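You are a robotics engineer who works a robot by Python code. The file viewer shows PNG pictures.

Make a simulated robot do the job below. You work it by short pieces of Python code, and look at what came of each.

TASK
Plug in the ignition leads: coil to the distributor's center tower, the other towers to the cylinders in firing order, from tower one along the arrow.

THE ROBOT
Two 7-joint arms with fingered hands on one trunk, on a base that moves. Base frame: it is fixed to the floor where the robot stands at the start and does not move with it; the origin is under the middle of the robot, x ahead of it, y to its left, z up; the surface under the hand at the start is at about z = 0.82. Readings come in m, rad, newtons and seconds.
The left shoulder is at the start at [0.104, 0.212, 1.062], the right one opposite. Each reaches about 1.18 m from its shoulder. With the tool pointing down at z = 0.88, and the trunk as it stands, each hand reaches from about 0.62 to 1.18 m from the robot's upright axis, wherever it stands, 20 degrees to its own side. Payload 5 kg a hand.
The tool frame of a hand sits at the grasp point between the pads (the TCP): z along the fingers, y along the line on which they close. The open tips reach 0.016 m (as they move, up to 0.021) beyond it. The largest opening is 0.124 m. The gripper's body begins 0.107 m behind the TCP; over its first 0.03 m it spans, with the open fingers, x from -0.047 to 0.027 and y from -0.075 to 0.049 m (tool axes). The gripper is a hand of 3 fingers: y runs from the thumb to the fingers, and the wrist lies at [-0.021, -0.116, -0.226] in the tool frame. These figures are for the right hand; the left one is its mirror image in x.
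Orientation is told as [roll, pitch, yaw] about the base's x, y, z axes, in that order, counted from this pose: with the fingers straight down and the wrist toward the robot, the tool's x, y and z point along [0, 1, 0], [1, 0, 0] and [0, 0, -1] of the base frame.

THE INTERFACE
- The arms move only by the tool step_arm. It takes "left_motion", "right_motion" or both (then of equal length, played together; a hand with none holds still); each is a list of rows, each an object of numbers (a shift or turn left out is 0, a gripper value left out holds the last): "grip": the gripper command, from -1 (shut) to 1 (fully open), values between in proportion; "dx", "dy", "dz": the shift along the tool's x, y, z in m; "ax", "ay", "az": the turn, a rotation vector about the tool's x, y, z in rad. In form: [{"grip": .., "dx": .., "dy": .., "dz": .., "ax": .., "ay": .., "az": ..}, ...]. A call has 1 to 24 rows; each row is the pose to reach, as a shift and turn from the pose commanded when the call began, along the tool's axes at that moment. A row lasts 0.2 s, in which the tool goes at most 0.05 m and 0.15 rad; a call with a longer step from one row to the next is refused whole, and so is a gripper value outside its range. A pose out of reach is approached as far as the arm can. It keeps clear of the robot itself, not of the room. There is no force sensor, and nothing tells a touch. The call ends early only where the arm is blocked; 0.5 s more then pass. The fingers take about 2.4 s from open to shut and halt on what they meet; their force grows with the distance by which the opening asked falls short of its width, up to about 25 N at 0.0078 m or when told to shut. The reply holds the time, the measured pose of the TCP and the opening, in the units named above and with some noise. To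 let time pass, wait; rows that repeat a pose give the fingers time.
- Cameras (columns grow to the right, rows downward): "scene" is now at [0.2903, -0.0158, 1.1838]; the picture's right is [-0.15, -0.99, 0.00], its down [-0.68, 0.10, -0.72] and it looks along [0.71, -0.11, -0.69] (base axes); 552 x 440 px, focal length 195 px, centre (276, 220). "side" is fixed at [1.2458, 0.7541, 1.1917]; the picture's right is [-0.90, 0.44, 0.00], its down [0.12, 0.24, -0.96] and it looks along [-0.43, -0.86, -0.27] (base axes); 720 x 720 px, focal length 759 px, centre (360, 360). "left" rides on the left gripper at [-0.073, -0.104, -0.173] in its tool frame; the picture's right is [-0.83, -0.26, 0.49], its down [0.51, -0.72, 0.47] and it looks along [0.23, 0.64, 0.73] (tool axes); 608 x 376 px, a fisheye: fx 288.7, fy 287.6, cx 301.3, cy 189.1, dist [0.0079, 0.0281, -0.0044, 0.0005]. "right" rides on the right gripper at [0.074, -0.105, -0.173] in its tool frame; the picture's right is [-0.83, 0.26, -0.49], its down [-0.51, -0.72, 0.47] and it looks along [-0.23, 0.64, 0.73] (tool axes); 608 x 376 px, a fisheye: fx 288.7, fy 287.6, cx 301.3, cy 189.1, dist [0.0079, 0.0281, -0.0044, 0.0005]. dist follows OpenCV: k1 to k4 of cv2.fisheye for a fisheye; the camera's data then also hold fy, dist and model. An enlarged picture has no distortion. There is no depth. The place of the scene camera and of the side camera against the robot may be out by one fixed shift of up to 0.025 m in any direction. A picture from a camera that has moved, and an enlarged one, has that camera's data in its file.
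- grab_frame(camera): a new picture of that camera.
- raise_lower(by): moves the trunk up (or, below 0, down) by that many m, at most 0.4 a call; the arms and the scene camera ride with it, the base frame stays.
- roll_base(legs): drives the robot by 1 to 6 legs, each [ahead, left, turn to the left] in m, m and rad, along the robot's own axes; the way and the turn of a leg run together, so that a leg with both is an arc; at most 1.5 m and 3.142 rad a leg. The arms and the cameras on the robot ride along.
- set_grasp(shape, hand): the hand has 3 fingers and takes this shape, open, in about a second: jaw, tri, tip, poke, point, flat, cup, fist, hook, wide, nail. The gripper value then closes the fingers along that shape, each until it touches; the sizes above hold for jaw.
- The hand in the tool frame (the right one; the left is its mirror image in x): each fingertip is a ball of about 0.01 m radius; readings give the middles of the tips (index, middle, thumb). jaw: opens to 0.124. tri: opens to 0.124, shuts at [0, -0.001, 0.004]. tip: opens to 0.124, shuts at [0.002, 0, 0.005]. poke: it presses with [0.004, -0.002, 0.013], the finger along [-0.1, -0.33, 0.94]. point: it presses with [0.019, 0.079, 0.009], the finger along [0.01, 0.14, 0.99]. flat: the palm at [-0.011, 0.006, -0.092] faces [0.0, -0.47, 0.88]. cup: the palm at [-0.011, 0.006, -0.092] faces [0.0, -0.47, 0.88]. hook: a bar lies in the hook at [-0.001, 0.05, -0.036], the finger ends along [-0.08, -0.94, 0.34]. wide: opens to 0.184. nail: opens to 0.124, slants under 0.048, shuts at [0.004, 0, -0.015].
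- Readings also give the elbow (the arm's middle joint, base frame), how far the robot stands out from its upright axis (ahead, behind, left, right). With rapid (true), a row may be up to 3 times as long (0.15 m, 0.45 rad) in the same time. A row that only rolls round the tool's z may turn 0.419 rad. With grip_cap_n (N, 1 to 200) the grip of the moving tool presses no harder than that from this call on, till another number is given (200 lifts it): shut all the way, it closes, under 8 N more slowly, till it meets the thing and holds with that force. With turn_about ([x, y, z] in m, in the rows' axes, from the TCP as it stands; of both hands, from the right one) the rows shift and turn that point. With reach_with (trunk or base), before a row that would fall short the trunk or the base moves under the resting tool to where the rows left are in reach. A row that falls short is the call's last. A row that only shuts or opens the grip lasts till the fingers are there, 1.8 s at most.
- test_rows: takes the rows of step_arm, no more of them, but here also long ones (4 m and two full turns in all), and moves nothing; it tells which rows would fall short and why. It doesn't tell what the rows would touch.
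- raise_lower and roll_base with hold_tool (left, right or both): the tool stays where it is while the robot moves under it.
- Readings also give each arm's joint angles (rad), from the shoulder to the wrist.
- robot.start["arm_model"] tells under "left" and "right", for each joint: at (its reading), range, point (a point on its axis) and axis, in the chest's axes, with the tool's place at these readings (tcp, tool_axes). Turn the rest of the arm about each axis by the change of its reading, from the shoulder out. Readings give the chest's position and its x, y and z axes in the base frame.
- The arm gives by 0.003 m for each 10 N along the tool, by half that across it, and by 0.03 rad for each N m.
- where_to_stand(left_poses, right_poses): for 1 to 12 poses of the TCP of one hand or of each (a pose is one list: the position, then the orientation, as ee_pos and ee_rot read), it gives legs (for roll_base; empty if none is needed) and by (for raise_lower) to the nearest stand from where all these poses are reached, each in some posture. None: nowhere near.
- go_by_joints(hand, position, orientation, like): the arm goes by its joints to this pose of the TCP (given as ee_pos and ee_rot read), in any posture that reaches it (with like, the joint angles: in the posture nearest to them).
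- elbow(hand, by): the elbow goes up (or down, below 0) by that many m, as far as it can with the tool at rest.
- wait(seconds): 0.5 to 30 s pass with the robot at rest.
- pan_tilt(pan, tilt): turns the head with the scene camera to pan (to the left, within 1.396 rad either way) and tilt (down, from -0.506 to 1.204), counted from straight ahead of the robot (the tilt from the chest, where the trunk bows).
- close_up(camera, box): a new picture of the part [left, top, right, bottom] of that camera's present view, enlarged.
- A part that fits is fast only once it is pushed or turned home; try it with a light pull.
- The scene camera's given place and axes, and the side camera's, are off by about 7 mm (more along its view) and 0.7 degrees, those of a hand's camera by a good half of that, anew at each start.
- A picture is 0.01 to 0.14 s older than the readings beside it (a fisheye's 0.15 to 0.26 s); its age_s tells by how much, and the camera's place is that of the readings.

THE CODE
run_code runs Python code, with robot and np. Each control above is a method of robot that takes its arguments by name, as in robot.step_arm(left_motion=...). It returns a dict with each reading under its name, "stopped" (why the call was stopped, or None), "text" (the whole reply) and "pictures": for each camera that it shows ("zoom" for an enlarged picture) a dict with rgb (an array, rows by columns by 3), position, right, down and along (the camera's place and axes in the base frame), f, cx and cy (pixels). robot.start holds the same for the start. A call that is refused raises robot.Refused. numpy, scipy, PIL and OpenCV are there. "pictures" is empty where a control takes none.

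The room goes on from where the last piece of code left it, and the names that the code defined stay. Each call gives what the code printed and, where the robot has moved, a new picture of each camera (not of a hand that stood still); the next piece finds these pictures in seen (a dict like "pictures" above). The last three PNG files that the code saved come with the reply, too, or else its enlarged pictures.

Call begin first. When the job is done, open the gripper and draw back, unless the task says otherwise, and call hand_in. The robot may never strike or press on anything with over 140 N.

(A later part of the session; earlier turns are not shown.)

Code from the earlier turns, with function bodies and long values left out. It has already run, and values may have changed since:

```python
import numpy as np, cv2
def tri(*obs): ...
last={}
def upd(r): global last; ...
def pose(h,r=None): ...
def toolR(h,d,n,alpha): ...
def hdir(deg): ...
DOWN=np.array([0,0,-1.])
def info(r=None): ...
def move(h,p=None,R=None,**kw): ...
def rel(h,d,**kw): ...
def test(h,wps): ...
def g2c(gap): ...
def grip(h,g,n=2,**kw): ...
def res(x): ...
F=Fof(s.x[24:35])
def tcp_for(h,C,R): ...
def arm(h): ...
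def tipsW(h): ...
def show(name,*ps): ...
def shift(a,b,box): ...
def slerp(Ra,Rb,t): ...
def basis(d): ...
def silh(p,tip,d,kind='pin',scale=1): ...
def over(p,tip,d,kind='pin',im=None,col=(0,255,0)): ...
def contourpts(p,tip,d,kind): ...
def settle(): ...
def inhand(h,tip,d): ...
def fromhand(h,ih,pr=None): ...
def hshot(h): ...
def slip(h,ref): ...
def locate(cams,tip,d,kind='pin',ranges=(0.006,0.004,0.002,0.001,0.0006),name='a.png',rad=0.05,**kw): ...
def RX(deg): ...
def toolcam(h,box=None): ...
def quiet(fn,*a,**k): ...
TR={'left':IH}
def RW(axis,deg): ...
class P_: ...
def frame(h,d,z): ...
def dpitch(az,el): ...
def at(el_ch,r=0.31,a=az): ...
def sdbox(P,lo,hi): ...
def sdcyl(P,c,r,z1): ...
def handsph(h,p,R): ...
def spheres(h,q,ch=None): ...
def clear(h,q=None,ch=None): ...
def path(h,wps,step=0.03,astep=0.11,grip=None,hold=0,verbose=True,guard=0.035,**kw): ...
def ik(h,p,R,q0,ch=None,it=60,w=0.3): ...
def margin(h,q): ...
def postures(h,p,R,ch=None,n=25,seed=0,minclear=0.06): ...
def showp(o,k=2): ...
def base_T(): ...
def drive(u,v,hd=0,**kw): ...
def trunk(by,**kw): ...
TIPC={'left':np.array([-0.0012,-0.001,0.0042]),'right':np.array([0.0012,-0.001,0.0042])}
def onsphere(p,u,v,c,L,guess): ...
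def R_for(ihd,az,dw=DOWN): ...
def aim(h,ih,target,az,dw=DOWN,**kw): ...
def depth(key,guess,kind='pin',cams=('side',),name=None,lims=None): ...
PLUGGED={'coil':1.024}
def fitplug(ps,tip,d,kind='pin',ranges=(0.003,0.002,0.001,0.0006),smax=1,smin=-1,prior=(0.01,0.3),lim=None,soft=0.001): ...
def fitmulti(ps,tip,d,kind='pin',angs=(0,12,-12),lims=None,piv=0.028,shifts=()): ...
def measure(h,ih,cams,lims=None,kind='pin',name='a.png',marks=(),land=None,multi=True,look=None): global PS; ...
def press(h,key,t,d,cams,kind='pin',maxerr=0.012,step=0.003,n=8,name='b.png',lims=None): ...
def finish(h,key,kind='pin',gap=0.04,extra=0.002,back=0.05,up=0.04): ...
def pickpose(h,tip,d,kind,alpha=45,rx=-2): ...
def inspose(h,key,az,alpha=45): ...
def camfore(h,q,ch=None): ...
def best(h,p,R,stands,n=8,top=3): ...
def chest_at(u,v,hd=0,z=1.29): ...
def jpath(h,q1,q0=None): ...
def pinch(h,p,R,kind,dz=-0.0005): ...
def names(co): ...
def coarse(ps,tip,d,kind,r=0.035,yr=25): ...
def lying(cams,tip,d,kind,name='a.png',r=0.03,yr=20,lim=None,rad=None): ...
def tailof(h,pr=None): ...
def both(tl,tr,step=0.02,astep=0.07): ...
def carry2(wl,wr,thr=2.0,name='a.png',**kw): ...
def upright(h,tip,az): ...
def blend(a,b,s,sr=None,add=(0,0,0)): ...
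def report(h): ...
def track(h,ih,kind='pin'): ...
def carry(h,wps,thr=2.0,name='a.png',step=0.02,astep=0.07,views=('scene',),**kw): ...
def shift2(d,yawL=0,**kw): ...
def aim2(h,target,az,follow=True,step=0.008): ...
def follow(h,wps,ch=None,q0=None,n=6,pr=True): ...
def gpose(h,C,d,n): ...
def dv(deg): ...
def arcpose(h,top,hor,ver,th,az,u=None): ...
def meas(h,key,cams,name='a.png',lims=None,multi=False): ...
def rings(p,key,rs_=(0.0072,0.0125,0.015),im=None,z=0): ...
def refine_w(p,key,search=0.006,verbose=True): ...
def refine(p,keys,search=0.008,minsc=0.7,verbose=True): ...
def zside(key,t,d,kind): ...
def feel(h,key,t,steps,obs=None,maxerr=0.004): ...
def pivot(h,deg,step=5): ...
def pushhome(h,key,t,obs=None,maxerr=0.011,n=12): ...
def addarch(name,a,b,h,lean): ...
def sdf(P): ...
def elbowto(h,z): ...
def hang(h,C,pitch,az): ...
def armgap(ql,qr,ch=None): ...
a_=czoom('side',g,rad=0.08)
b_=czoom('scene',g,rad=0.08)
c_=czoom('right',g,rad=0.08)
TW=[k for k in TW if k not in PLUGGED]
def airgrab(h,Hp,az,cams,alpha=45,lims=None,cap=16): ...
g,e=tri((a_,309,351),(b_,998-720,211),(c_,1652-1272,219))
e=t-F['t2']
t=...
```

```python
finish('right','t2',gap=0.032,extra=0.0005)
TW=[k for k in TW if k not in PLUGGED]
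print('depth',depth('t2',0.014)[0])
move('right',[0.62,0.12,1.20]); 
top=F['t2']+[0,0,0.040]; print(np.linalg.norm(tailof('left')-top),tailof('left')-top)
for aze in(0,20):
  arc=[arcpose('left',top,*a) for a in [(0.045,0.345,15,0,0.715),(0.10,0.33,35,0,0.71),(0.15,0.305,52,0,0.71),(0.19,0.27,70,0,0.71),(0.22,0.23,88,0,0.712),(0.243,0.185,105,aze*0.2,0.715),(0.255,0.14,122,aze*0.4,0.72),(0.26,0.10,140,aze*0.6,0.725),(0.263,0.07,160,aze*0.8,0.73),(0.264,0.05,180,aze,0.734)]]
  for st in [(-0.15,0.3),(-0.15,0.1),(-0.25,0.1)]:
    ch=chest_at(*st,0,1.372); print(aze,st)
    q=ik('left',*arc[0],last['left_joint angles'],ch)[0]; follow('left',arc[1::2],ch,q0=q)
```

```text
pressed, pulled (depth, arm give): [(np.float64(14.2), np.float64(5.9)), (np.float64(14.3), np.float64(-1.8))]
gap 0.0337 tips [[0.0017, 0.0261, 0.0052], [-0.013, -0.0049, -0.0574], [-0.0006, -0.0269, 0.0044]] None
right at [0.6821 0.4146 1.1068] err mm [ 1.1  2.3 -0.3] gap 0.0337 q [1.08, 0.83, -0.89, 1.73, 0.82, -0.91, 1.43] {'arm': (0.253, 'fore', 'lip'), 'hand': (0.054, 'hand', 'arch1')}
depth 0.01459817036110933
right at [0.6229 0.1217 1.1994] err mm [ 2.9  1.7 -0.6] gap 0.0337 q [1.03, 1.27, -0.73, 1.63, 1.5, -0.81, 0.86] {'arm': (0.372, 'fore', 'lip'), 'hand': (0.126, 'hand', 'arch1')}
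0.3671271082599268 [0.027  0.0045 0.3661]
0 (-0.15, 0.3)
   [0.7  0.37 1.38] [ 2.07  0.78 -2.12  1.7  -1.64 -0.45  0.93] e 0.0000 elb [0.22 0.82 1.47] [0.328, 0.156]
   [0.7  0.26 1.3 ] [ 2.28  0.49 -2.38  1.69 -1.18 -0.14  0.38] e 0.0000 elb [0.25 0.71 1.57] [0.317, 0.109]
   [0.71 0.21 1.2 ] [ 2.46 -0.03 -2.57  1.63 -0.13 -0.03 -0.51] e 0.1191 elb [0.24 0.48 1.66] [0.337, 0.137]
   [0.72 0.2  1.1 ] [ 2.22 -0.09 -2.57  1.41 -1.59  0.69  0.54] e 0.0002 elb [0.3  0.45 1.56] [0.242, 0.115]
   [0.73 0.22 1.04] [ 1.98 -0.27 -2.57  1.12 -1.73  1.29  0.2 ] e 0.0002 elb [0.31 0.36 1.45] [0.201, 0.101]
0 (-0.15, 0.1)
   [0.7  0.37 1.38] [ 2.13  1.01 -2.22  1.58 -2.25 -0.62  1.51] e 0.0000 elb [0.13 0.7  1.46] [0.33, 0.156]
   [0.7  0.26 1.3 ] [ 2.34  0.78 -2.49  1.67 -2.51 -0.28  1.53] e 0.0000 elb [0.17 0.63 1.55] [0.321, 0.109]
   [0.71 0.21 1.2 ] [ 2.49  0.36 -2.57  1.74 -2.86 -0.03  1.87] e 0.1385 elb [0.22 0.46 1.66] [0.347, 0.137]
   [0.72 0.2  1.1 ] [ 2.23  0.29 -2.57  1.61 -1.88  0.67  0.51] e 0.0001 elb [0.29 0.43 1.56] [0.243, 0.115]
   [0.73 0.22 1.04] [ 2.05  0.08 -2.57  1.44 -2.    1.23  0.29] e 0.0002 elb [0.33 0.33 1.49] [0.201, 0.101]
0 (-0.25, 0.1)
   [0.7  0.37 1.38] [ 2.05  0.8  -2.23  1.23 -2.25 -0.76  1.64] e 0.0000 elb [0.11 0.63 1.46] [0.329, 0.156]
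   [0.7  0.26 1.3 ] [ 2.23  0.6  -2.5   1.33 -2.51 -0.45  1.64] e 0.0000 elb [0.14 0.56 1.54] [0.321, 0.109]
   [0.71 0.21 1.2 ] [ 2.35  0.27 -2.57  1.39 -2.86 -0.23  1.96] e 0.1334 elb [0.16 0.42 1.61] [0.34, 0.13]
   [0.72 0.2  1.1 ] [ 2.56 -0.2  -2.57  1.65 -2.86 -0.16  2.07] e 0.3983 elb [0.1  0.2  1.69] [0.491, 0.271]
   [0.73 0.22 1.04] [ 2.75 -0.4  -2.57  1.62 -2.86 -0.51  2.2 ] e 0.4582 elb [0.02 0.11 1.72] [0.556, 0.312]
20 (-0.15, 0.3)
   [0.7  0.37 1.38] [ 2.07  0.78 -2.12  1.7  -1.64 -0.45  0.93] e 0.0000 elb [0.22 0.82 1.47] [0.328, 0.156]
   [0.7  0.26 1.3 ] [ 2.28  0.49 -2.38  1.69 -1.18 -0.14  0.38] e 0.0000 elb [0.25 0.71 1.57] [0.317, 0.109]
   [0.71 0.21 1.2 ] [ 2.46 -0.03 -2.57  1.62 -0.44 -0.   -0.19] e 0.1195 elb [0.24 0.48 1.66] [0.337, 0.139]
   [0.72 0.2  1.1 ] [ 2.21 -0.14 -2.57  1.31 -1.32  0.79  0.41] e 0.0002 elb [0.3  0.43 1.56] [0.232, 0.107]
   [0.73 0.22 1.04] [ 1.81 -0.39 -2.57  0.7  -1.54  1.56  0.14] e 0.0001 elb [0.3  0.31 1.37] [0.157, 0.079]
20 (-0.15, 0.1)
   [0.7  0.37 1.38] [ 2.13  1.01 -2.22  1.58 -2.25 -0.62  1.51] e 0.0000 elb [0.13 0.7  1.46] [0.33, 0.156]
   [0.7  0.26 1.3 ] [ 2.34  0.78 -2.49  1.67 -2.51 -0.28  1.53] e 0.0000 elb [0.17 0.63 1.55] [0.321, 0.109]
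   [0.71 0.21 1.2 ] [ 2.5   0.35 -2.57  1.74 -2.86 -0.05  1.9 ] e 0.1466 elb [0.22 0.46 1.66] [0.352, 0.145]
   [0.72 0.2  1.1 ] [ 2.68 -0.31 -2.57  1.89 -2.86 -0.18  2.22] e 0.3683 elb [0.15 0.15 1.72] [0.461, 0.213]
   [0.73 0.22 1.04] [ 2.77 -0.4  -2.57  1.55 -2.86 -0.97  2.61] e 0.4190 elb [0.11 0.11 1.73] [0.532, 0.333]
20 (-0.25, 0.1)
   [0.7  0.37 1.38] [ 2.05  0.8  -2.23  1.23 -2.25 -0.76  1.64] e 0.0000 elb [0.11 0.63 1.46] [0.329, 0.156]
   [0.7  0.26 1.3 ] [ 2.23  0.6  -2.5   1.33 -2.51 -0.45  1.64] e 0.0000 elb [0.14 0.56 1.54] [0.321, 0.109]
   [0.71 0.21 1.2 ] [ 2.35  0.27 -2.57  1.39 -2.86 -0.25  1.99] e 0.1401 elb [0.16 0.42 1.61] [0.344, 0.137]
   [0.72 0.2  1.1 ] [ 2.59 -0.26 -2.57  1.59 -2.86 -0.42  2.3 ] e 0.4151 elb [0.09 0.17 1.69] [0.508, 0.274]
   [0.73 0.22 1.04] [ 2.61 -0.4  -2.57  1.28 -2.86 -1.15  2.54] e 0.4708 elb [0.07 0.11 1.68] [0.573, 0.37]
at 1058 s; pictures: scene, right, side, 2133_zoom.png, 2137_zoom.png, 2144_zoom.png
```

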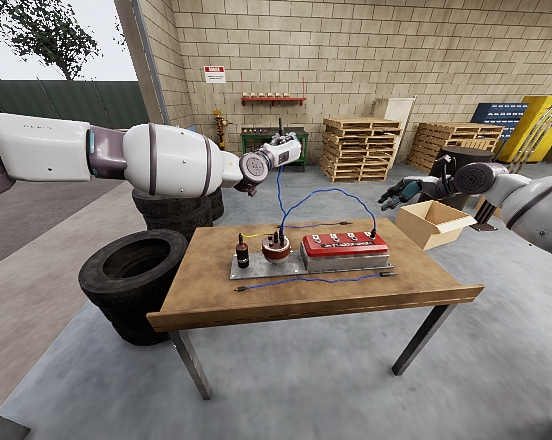

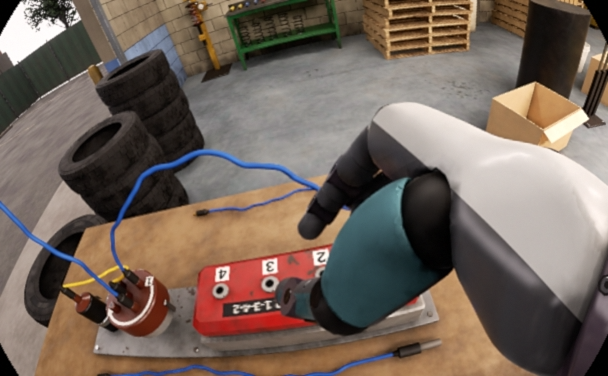

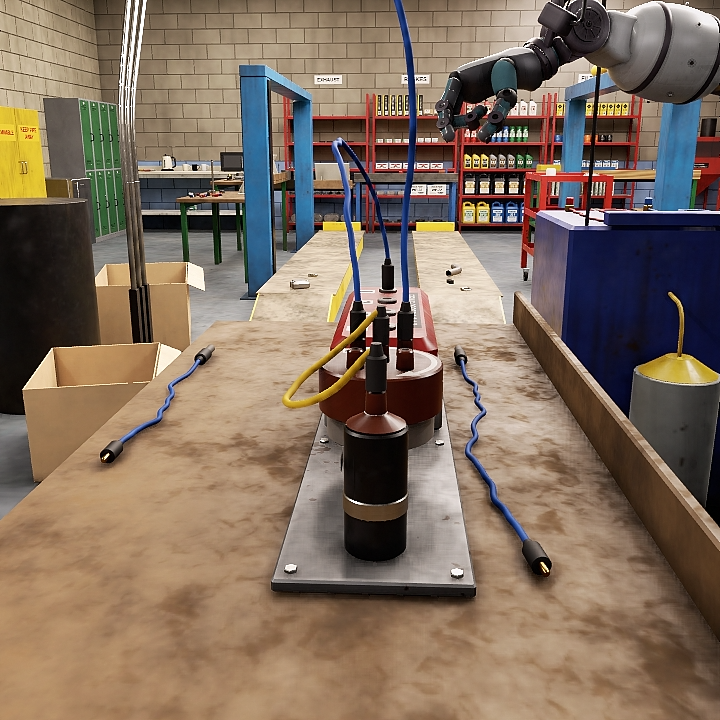

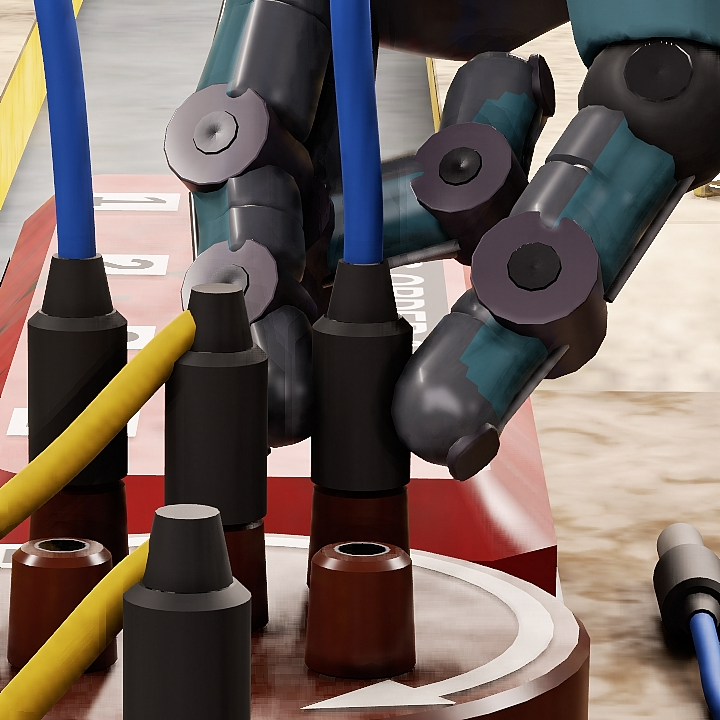

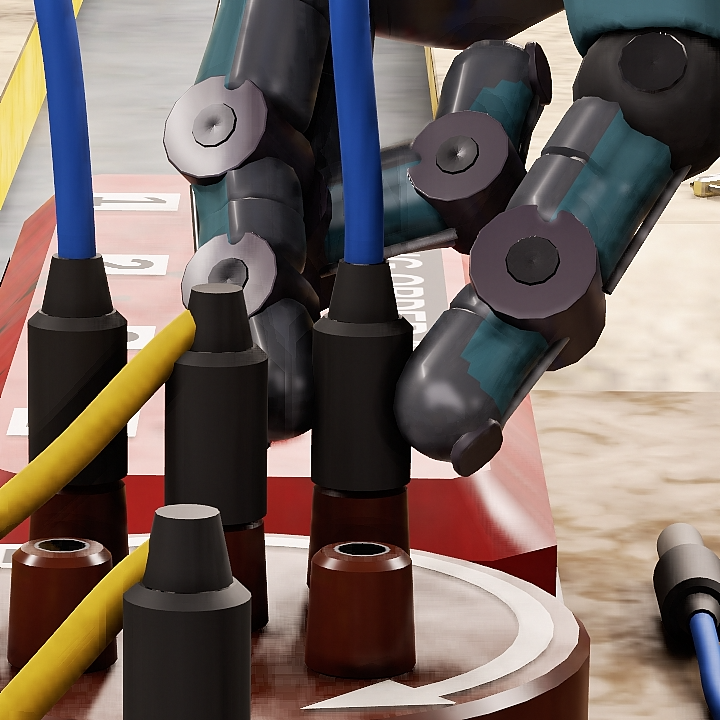

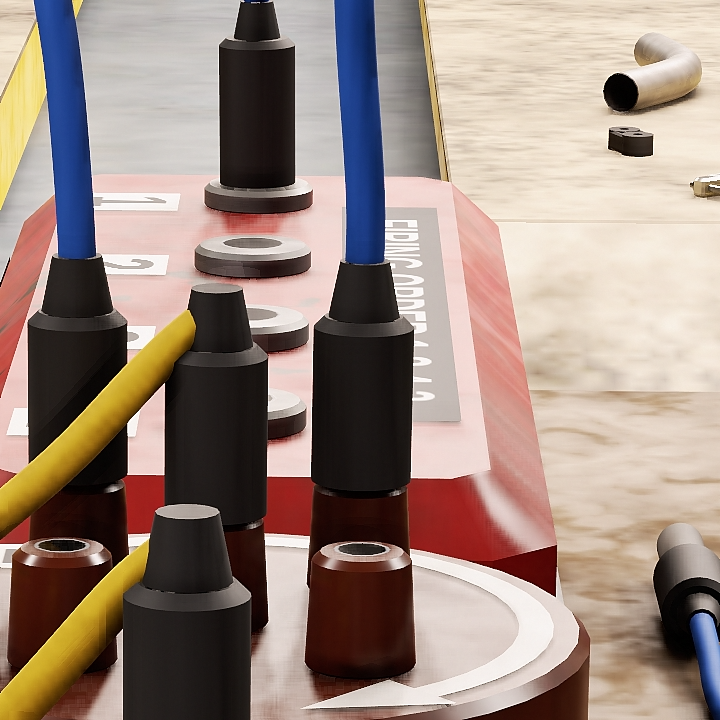

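```python
def mkarc(aze,azm=0): return [arcpose('left',top,*a) for a in [(0.045,0.345,15,azm*0.4,0.715),(0.10,0.33,35,azm*0.8,0.71),(0.15,0.305,52,azm,0.71),(0.19,0.27,70,azm,0.71),(0.22,0.23,88,azm,0.712),(0.243,0.185,105,azm*0.8+aze*0.2,0.715),(0.255,0.14,122,azm*0.6+aze*0.4,0.72),(0.26,0.10,140,azm*0.4+aze*0.6,0.725),(0.263,0.07,160,azm*0.2+aze*0.8,0.73),(0.264,0.05,180,aze,0.734)]]
arc=mkarc(0)
ok=carry('left',arc[:1],thr=4,step=0.012)
drive(-0.15,0.27,hold_tool='left'); settle(); upd(robot.pan_tilt(pan=0.0,tilt=0.5)); info()
for aze,azm in[(0,0),(0,-12),(0,12),(-15,-12),(0,25)]:
    print(aze,azm,test('left',mkarc(aze,azm)[1:])[:260].split('\n')[0])
```

```text
[0.709 0.43  1.396] tail [0.4 0.3] alpha 42 td 36.2 [0.307, 0.183] q [2.0, 0.4, -2.1, 1.6, -1.1, -0.8, 0.6]
base (array([-0.1509,  0.2663]), 0.01200000000000001) None
left p [0.7103 0.4306 1.3942] z [ 0.741 -0.178  0.647] x [-0.671 -0.165  0.723] gap 0.0131 tip elbow [0.198 0.812 1.464] 
   q [2.084, 0.806, -2.241, 1.642, -1.599, -0.827, 1.14] tips [[-0.0027, 0.0179, 0.0062], [0.0133, -0.0033, -0.071], [-0.0003, -0.0174, 0.0041]]
right p [ 0.6117 -0.1883  1.1988] z [ 0.238  0.636 -0.734] x [0.264 0.685 0.679] gap 0.0337 tip elbow [ 0.013 -0.389  1.281] 
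   q [1.038, 1.271, -0.728, 1.635, 1.496, -0.81, 0.864] tips [[0.0017, 0.0261, 0.0052], [-0.013, -0.0049, -0.0574], [-0.0006, -0.0269, 0.0044]]
base [-0.1509  0.2662] 0.012 chest [-0.1541  0.2696  1.3708] trunk [-0.551, 0.012] stopped None t 1068.5
0 0 every row is in reach
0 -12 every row is in reach
0 12 every row is in reach
-15 -12 every row is in reach
0 25 every row is in reach
at 1068 s; pictures: scene, right, left, side, a.png
```

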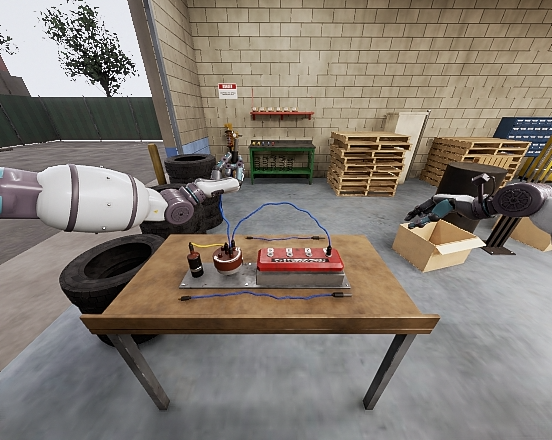

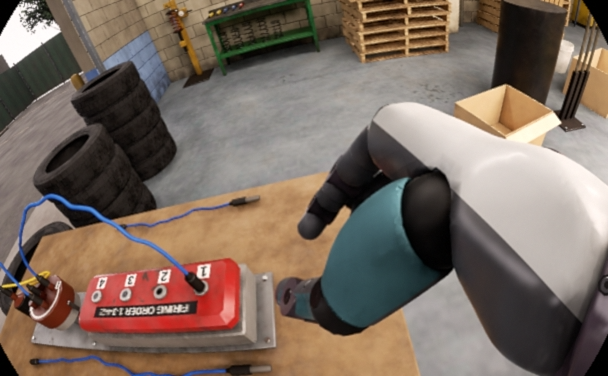

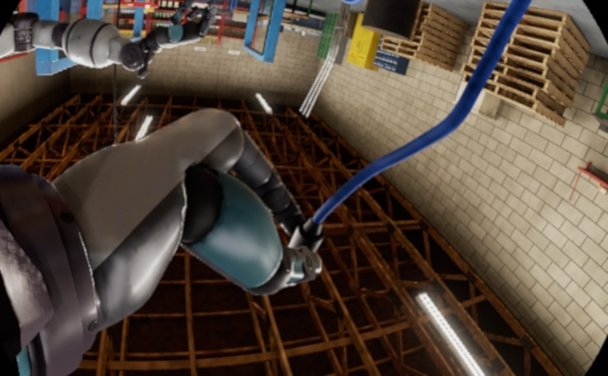

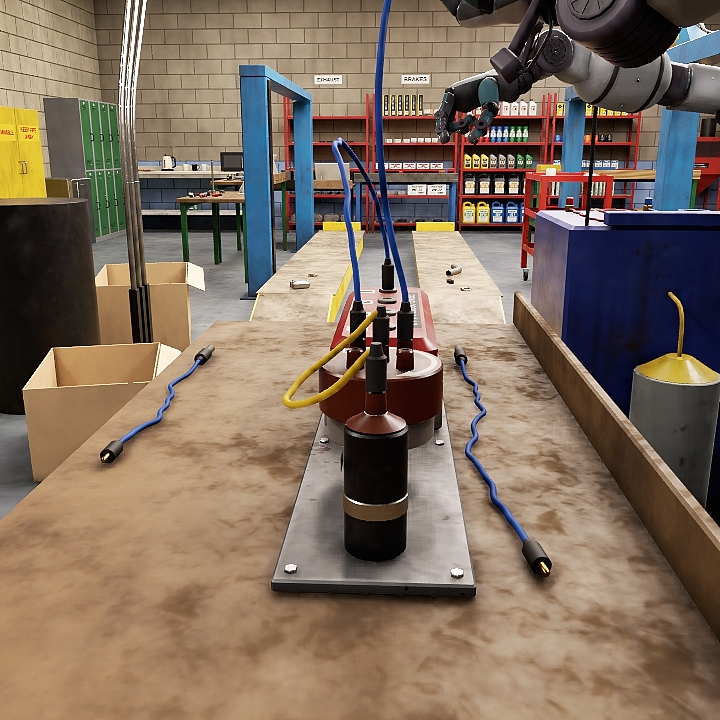

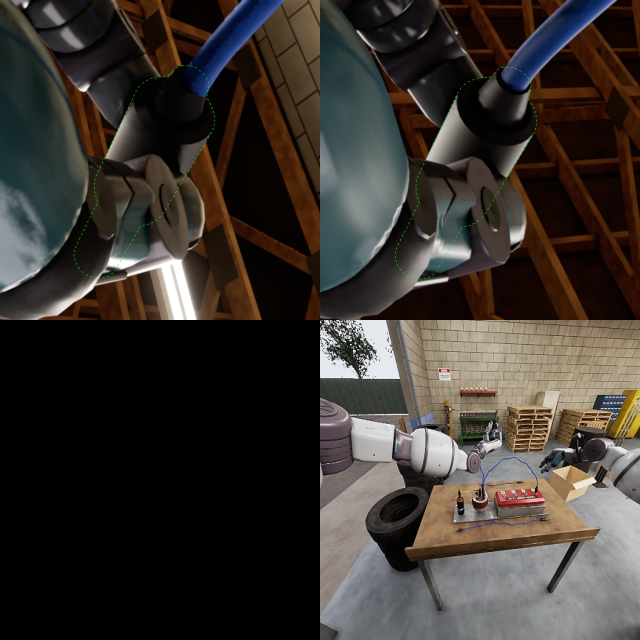

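```python
ok=carry('left',arc[1:6],thr=4,step=0.012,astep=0.05); info()
```

```text
[0.704 0.365 1.376] tail [ 0.3 -0.2] alpha 42 td 34.5 [0.329, 0.156] q [2.1, 0.8, -2.2, 1.7, -1.7, -0.5, 1.0]
[0.704 0.309 1.345] tail [0.6 0.1] alpha 42 td 34.5 [0.322, 0.128] q [2.2, 0.7, -2.2, 1.7, -1.7, -0.3, 0.9]
[0.704 0.264 1.302] tail [0.4 0.1] alpha 42 td 34.5 [0.312, 0.107] q [2.1, 0.7, -2.0, 1.7, -1.7, 0.1, 0.7]
[0.706 0.233 1.252] tail [0.8 0.2] alpha 41 td 34.5 [0.3, 0.1] q [2.1, 0.5, -2.1, 1.7, -1.8, 0.3, 0.7]
[0.709 0.211 1.198] tail [0.9 0.2] alpha 41 td 34.5 [0.281, 0.102] q [2.1, 0.4, -2.2, 1.6, -1.9, 0.5, 0.7]
left p [0.7103 0.2103 1.1982] z [ 0.74  -0.649 -0.174] x [-0.672 -0.72  -0.173] gap 0.0148 tip elbow [0.288 0.642 1.518] 
   q [2.119, 0.396, -2.161, 1.614, -1.859, 0.527, 0.668] tips [[-0.0018, 0.0167, 0.0051], [0.0133, -0.0033, -0.071], [0.0004, -0.0177, 0.003]]
right p [ 0.6118 -0.1885  1.1987] z [ 0.238  0.636 -0.734] x [0.264 0.685 0.679] gap 0.0337 tip elbow [ 0.015 -0.39   1.281] 
   q [1.037, 1.269, -0.728, 1.634, 1.496, -0.81, 0.864] tips [[0.0017, 0.0261, 0.0052], [-0.013, -0.0049, -0.0574], [-0.0006, -0.0269, 0.0044]]
base [-0.1509  0.2662] 0.012 chest [-0.1542  0.2704  1.3719] trunk [-0.551, 0.012] stopped None t 1080.5
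at 1080 s; pictures: scene, left, side, a.png
```

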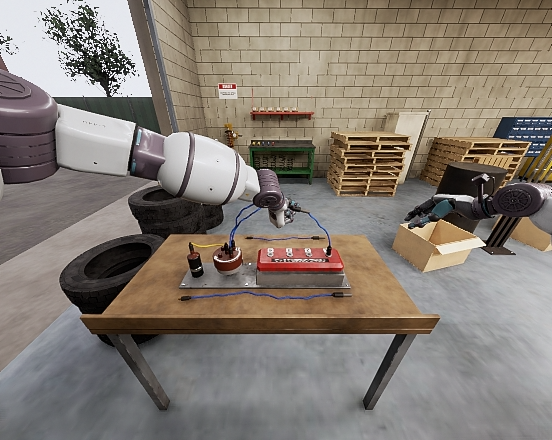

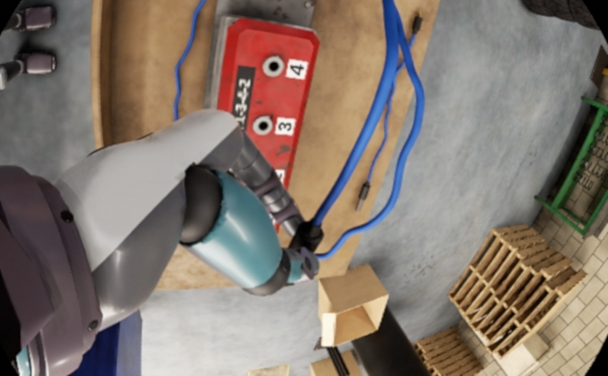

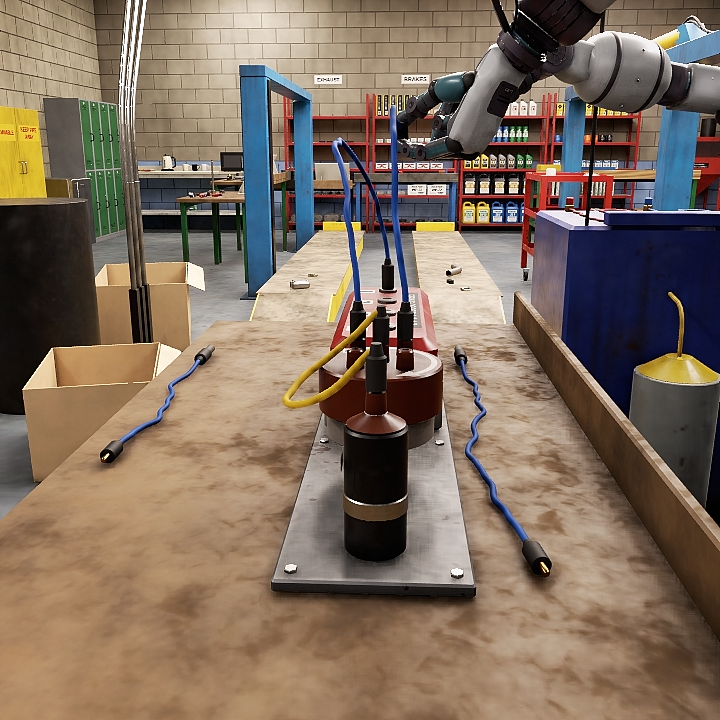

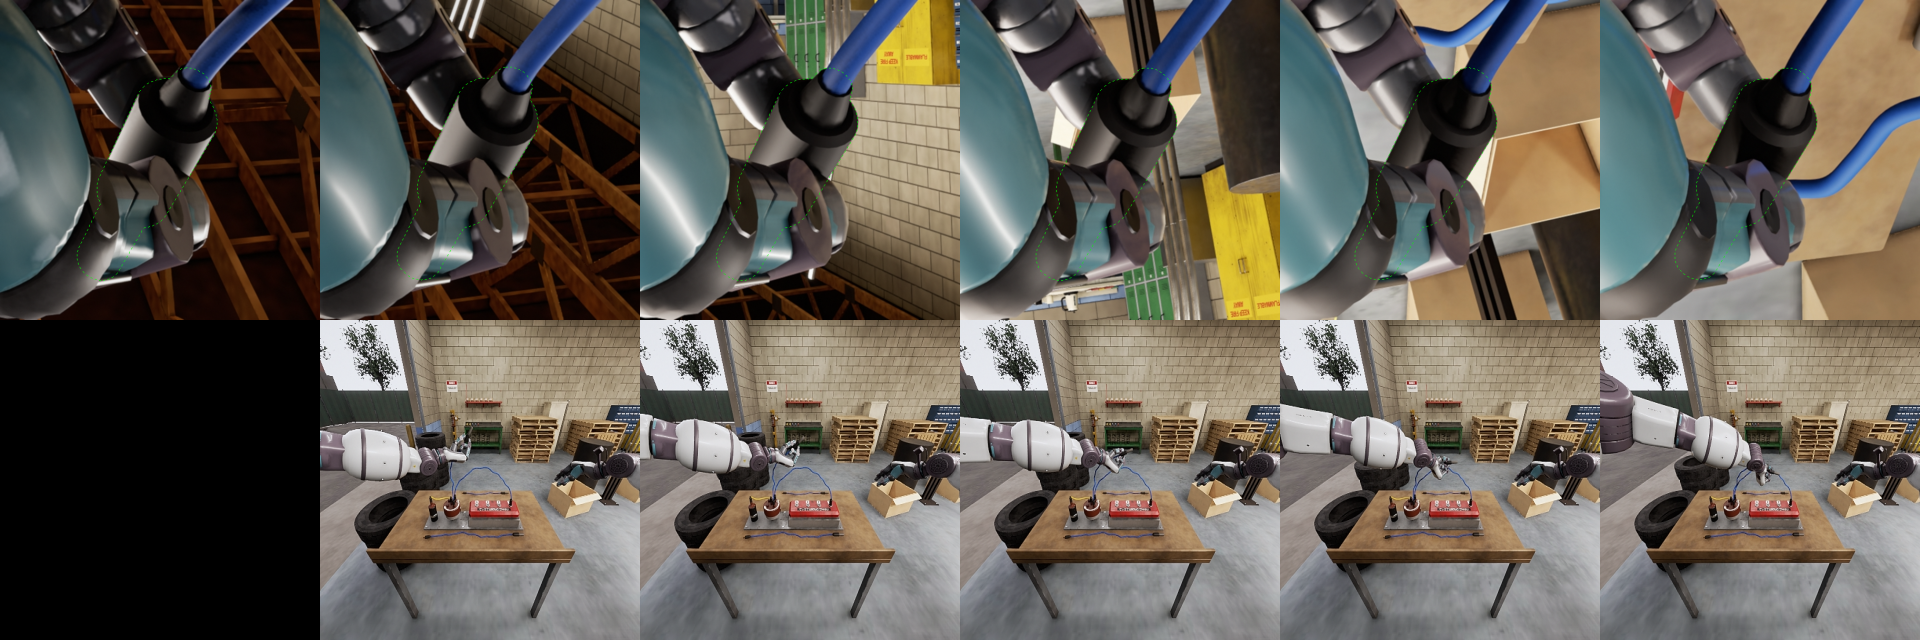

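```python
WKEY='w3'
drive(-0.15,0.12,hold_tool='left'); settle()
ok=carry('left',arc[6:],thr=4,step=0.012,astep=0.05,name='b.png')
if ok:
    Ro=toolR('right',DOWN,hdir(75),35); print(test('right',[(np.array([0.62,-0.05,1.06]),Ro)])[:200])
    move('right',[0.62,-0.05,1.06],Ro); settle(); print('gap',armgap(last['left_joint angles'],last['right_joint angles']))
    t,d=meas('left','w3',['side','left','right'],multi=True)
info()
```

```text
base (array([-0.1508,  0.1248]), 0.013000000000000012) None
[0.714 0.203 1.145] tail [ 0. -0.] alpha 42 td 33.1 [0.264, 0.117] q [2.1, 0.5, -2.2, 1.7, -1.9, 0.7, 0.4]
[0.719 0.204 1.098] tail [-0.1  0.7] alpha 42 td 35.7 [0.24, 0.114] q [2.0, 0.4, -2.2, 1.6, -2.0, 1.0, 0.4]
[0.724 0.211 1.063] tail [-0.2 -0.3] alpha 42 td 34.7 [0.218, 0.102] q [2.0, 0.3, -2.2, 1.5, -2.1, 1.2, 0.3]
[0.728 0.22  1.041] tail [-0.3  0.1] alpha 43 td 34.6 [0.2, 0.1] q [1.9, 0.2, -2.2, 1.4, -2.2, 1.5, 0.1]
every row is in reach
right fingertips at the last pose, as now bent (base frame): [[0.537, -0.365, 1.057], [0.474, -0.385, 1.081], [0.498, -0.329, 1.057]]
right at [ 0.6206 -0.0506  1.0595] err mm [ 0.6 -0.6 -0.5] gap 0.0337 q [0.87, 0.93, -0.81, 1.79, 0.96, -0.57, 1.34] {'arm': (0.204, 'fore', 'lip'), 'hand': (0.129, 'hand', 'cover')}
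gap 0.15031579426834069
collar right w3 shift mm [2. 1.] score 0.27
multi fit tip [0.7342 0.2179 0.9792] d [-0.017 -0.045 -0.999] off [-1.8 -0.5] n 476 inl 0.86
left alpha 41.3 side -1.6  s 60.4 mm  outward offset 2.7 mm  td 34.6
tip-hole mm [ 0.4 -1.4 22.5] [-0.017 -0.045 -0.999]
left p [0.7291 0.2198 1.0417] z [ 0.737 -0.001 -0.676] x [-0.675 -0.019 -0.737] gap 0.0147 tip elbow [0.333 0.417 1.409] 
   q [1.878, 0.218, -2.206, 1.414, -2.244, 1.482, 0.136] tips [[-0.0033, 0.0164, 0.0054], [0.0133, -0.0033, -0.071], [-0.0009, -0.018, 0.003]]
right p [ 0.6208 -0.0506  1.0595] z [ 0.209  0.792 -0.574] x [0.153 0.553 0.819] gap 0.0337 tip elbow [ 0.085 -0.456  1.149] 
   q [0.866, 0.934, -0.812, 1.789, 0.962, -0.574, 1.333] tips [[0.0017, 0.0261, 0.0052], [-0.013, -0.0049, -0.0574], [-0.0006, -0.0269, 0.0044]]
base [-0.1508  0.1248] 0.013 chest [-0.154   0.1237  1.3705] trunk [-0.551, 0.013] stopped None t 1097.7
at 1098 s; pictures: scene, right, left, side, b.png, a.png
```

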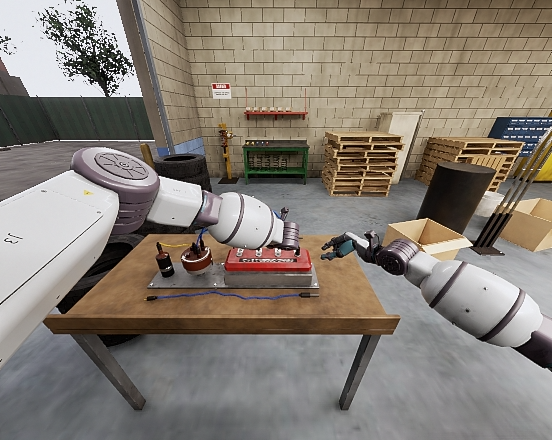

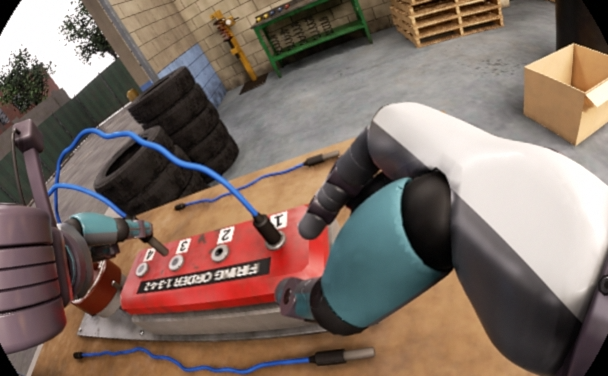

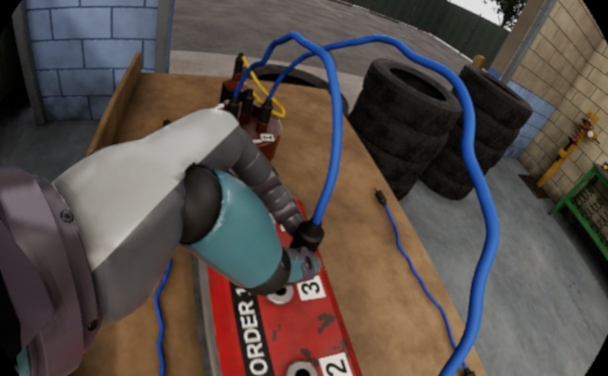

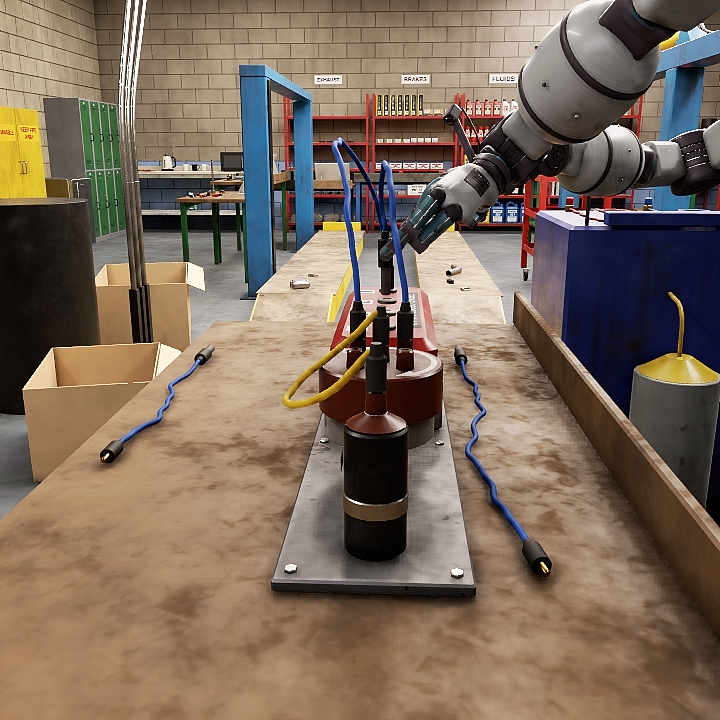

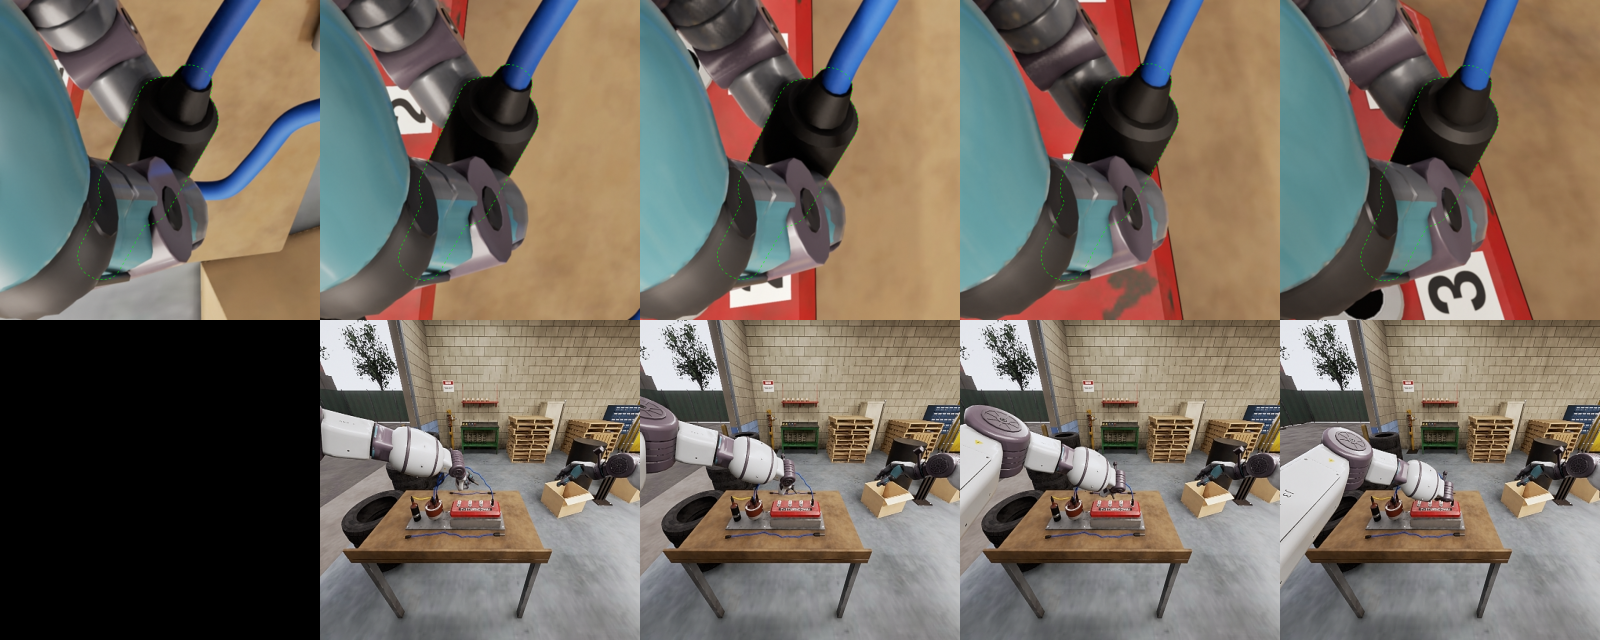

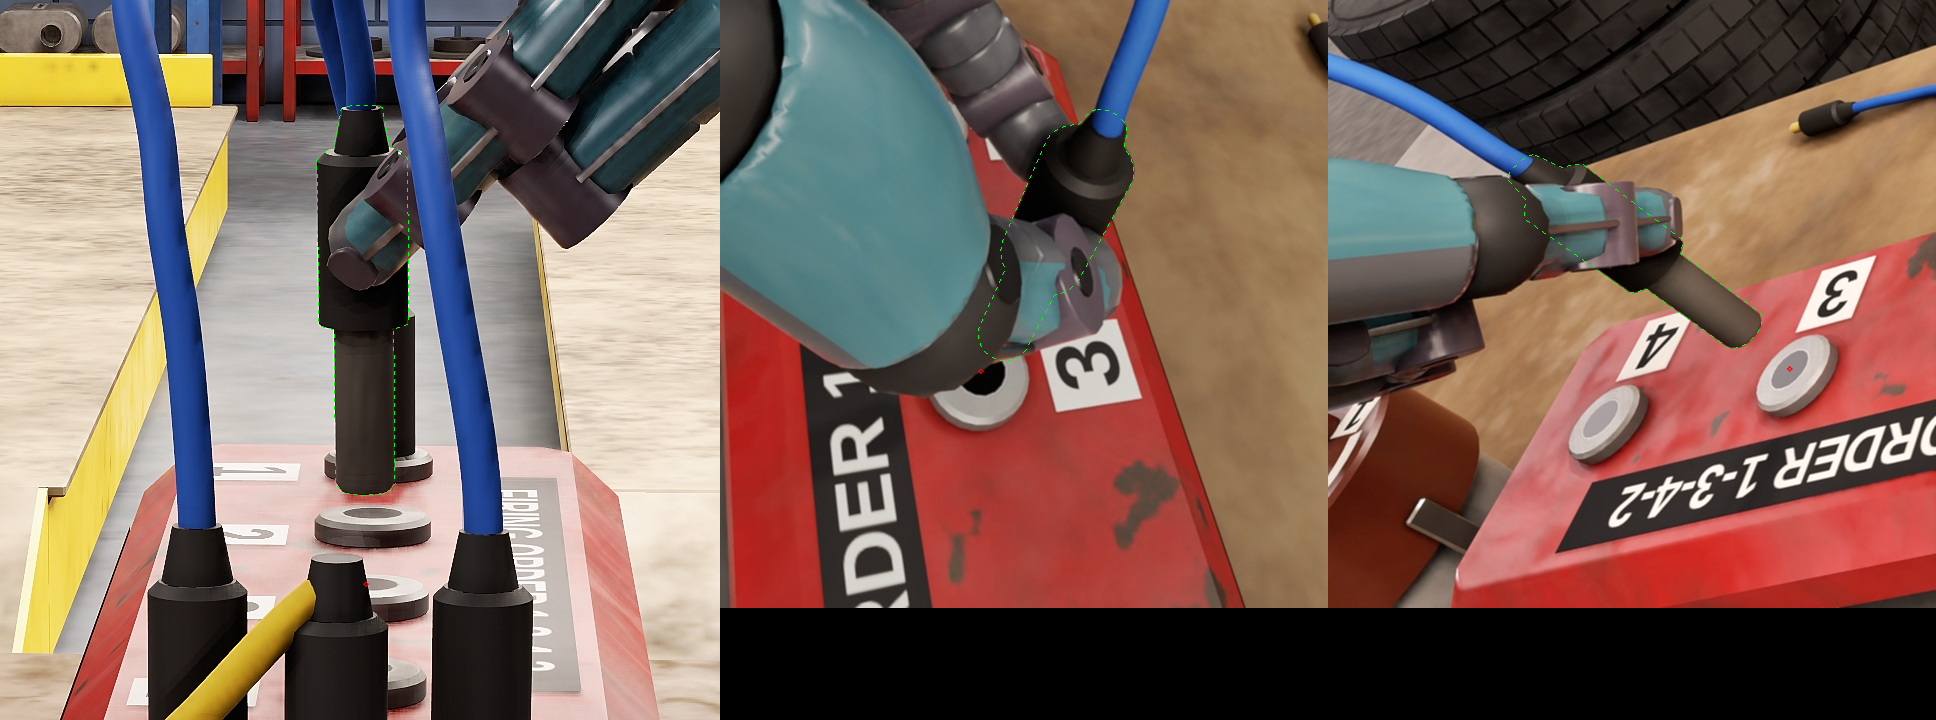

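```python
aim2('left',F['w3']+[0,0,0.014],0,follow=False)
t,d=meas('left','w3',['side','left','right'],name=None)
aim2('left',F['w3']+[0,0,0.008],0,follow=False)
t,d=meas('left','w3',['side','left','right'],name='b.png'); e=t-F['w3']
if np.hypot(*e[:2])<0.0025:
    t=feel('left','w3',t,[[-e[0],-e[1],-e[2]+0.002],[0,0,-0.002],[0,0,-0.002],[0,0,-0.002],[0,0,-0.003]],obs='right',maxerr=0.003)
```

```text
collar right w3 shift mm [2.3 1.1] score 0.27
multi fit tip [0.7343 0.2187 0.9712] d [ 0.005 -0.001 -1.   ] off [-1.8  1.4] n 478 inl 0.79
left alpha 41.6 side -1.7  s 60.0 mm  outward offset 2.8 mm  td 34.6
tip-hole mm [ 0.5 -0.6 14.5] [ 0.005 -0.001 -1.   ]
collar right w3 shift mm [2.2 1. ] score 0.24
multi fit tip [0.7344 0.2201 0.965 ] d [ 0.004  0.001 -1.   ] off [-2.3 -0.8] n 471 inl 0.78
left alpha 41.8 side -1.6  s 59.7 mm  outward offset 3.1 mm  td 34.6
tip-hole mm [0.6 0.8 8.3] [ 0.004  0.001 -1.   ]
[-0.6 -0.8 -6.3] tip [-0.5  1.2] du -0.004 err [0.9 1.7 2.1]
[ 0.  0. -2.] tip [-0.3  0.5] du 0.001 err [1.1 1.2 0.9]
[ 0.  0. -2.] tip [-0.1 -2.3] du -0.002 err [0.8 1.6 0.5]
[ 0.  0. -2.] tip [ 0.2 -2.8] du 0.005 err [0.8 1.3 2.5]
[ 0.  0. -3.] tip [-0.  -6.2] du -0.002 err [-0.1  1.1  2.4]
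at 1106 s; pictures: scene, left, side, b.png, a.png
```

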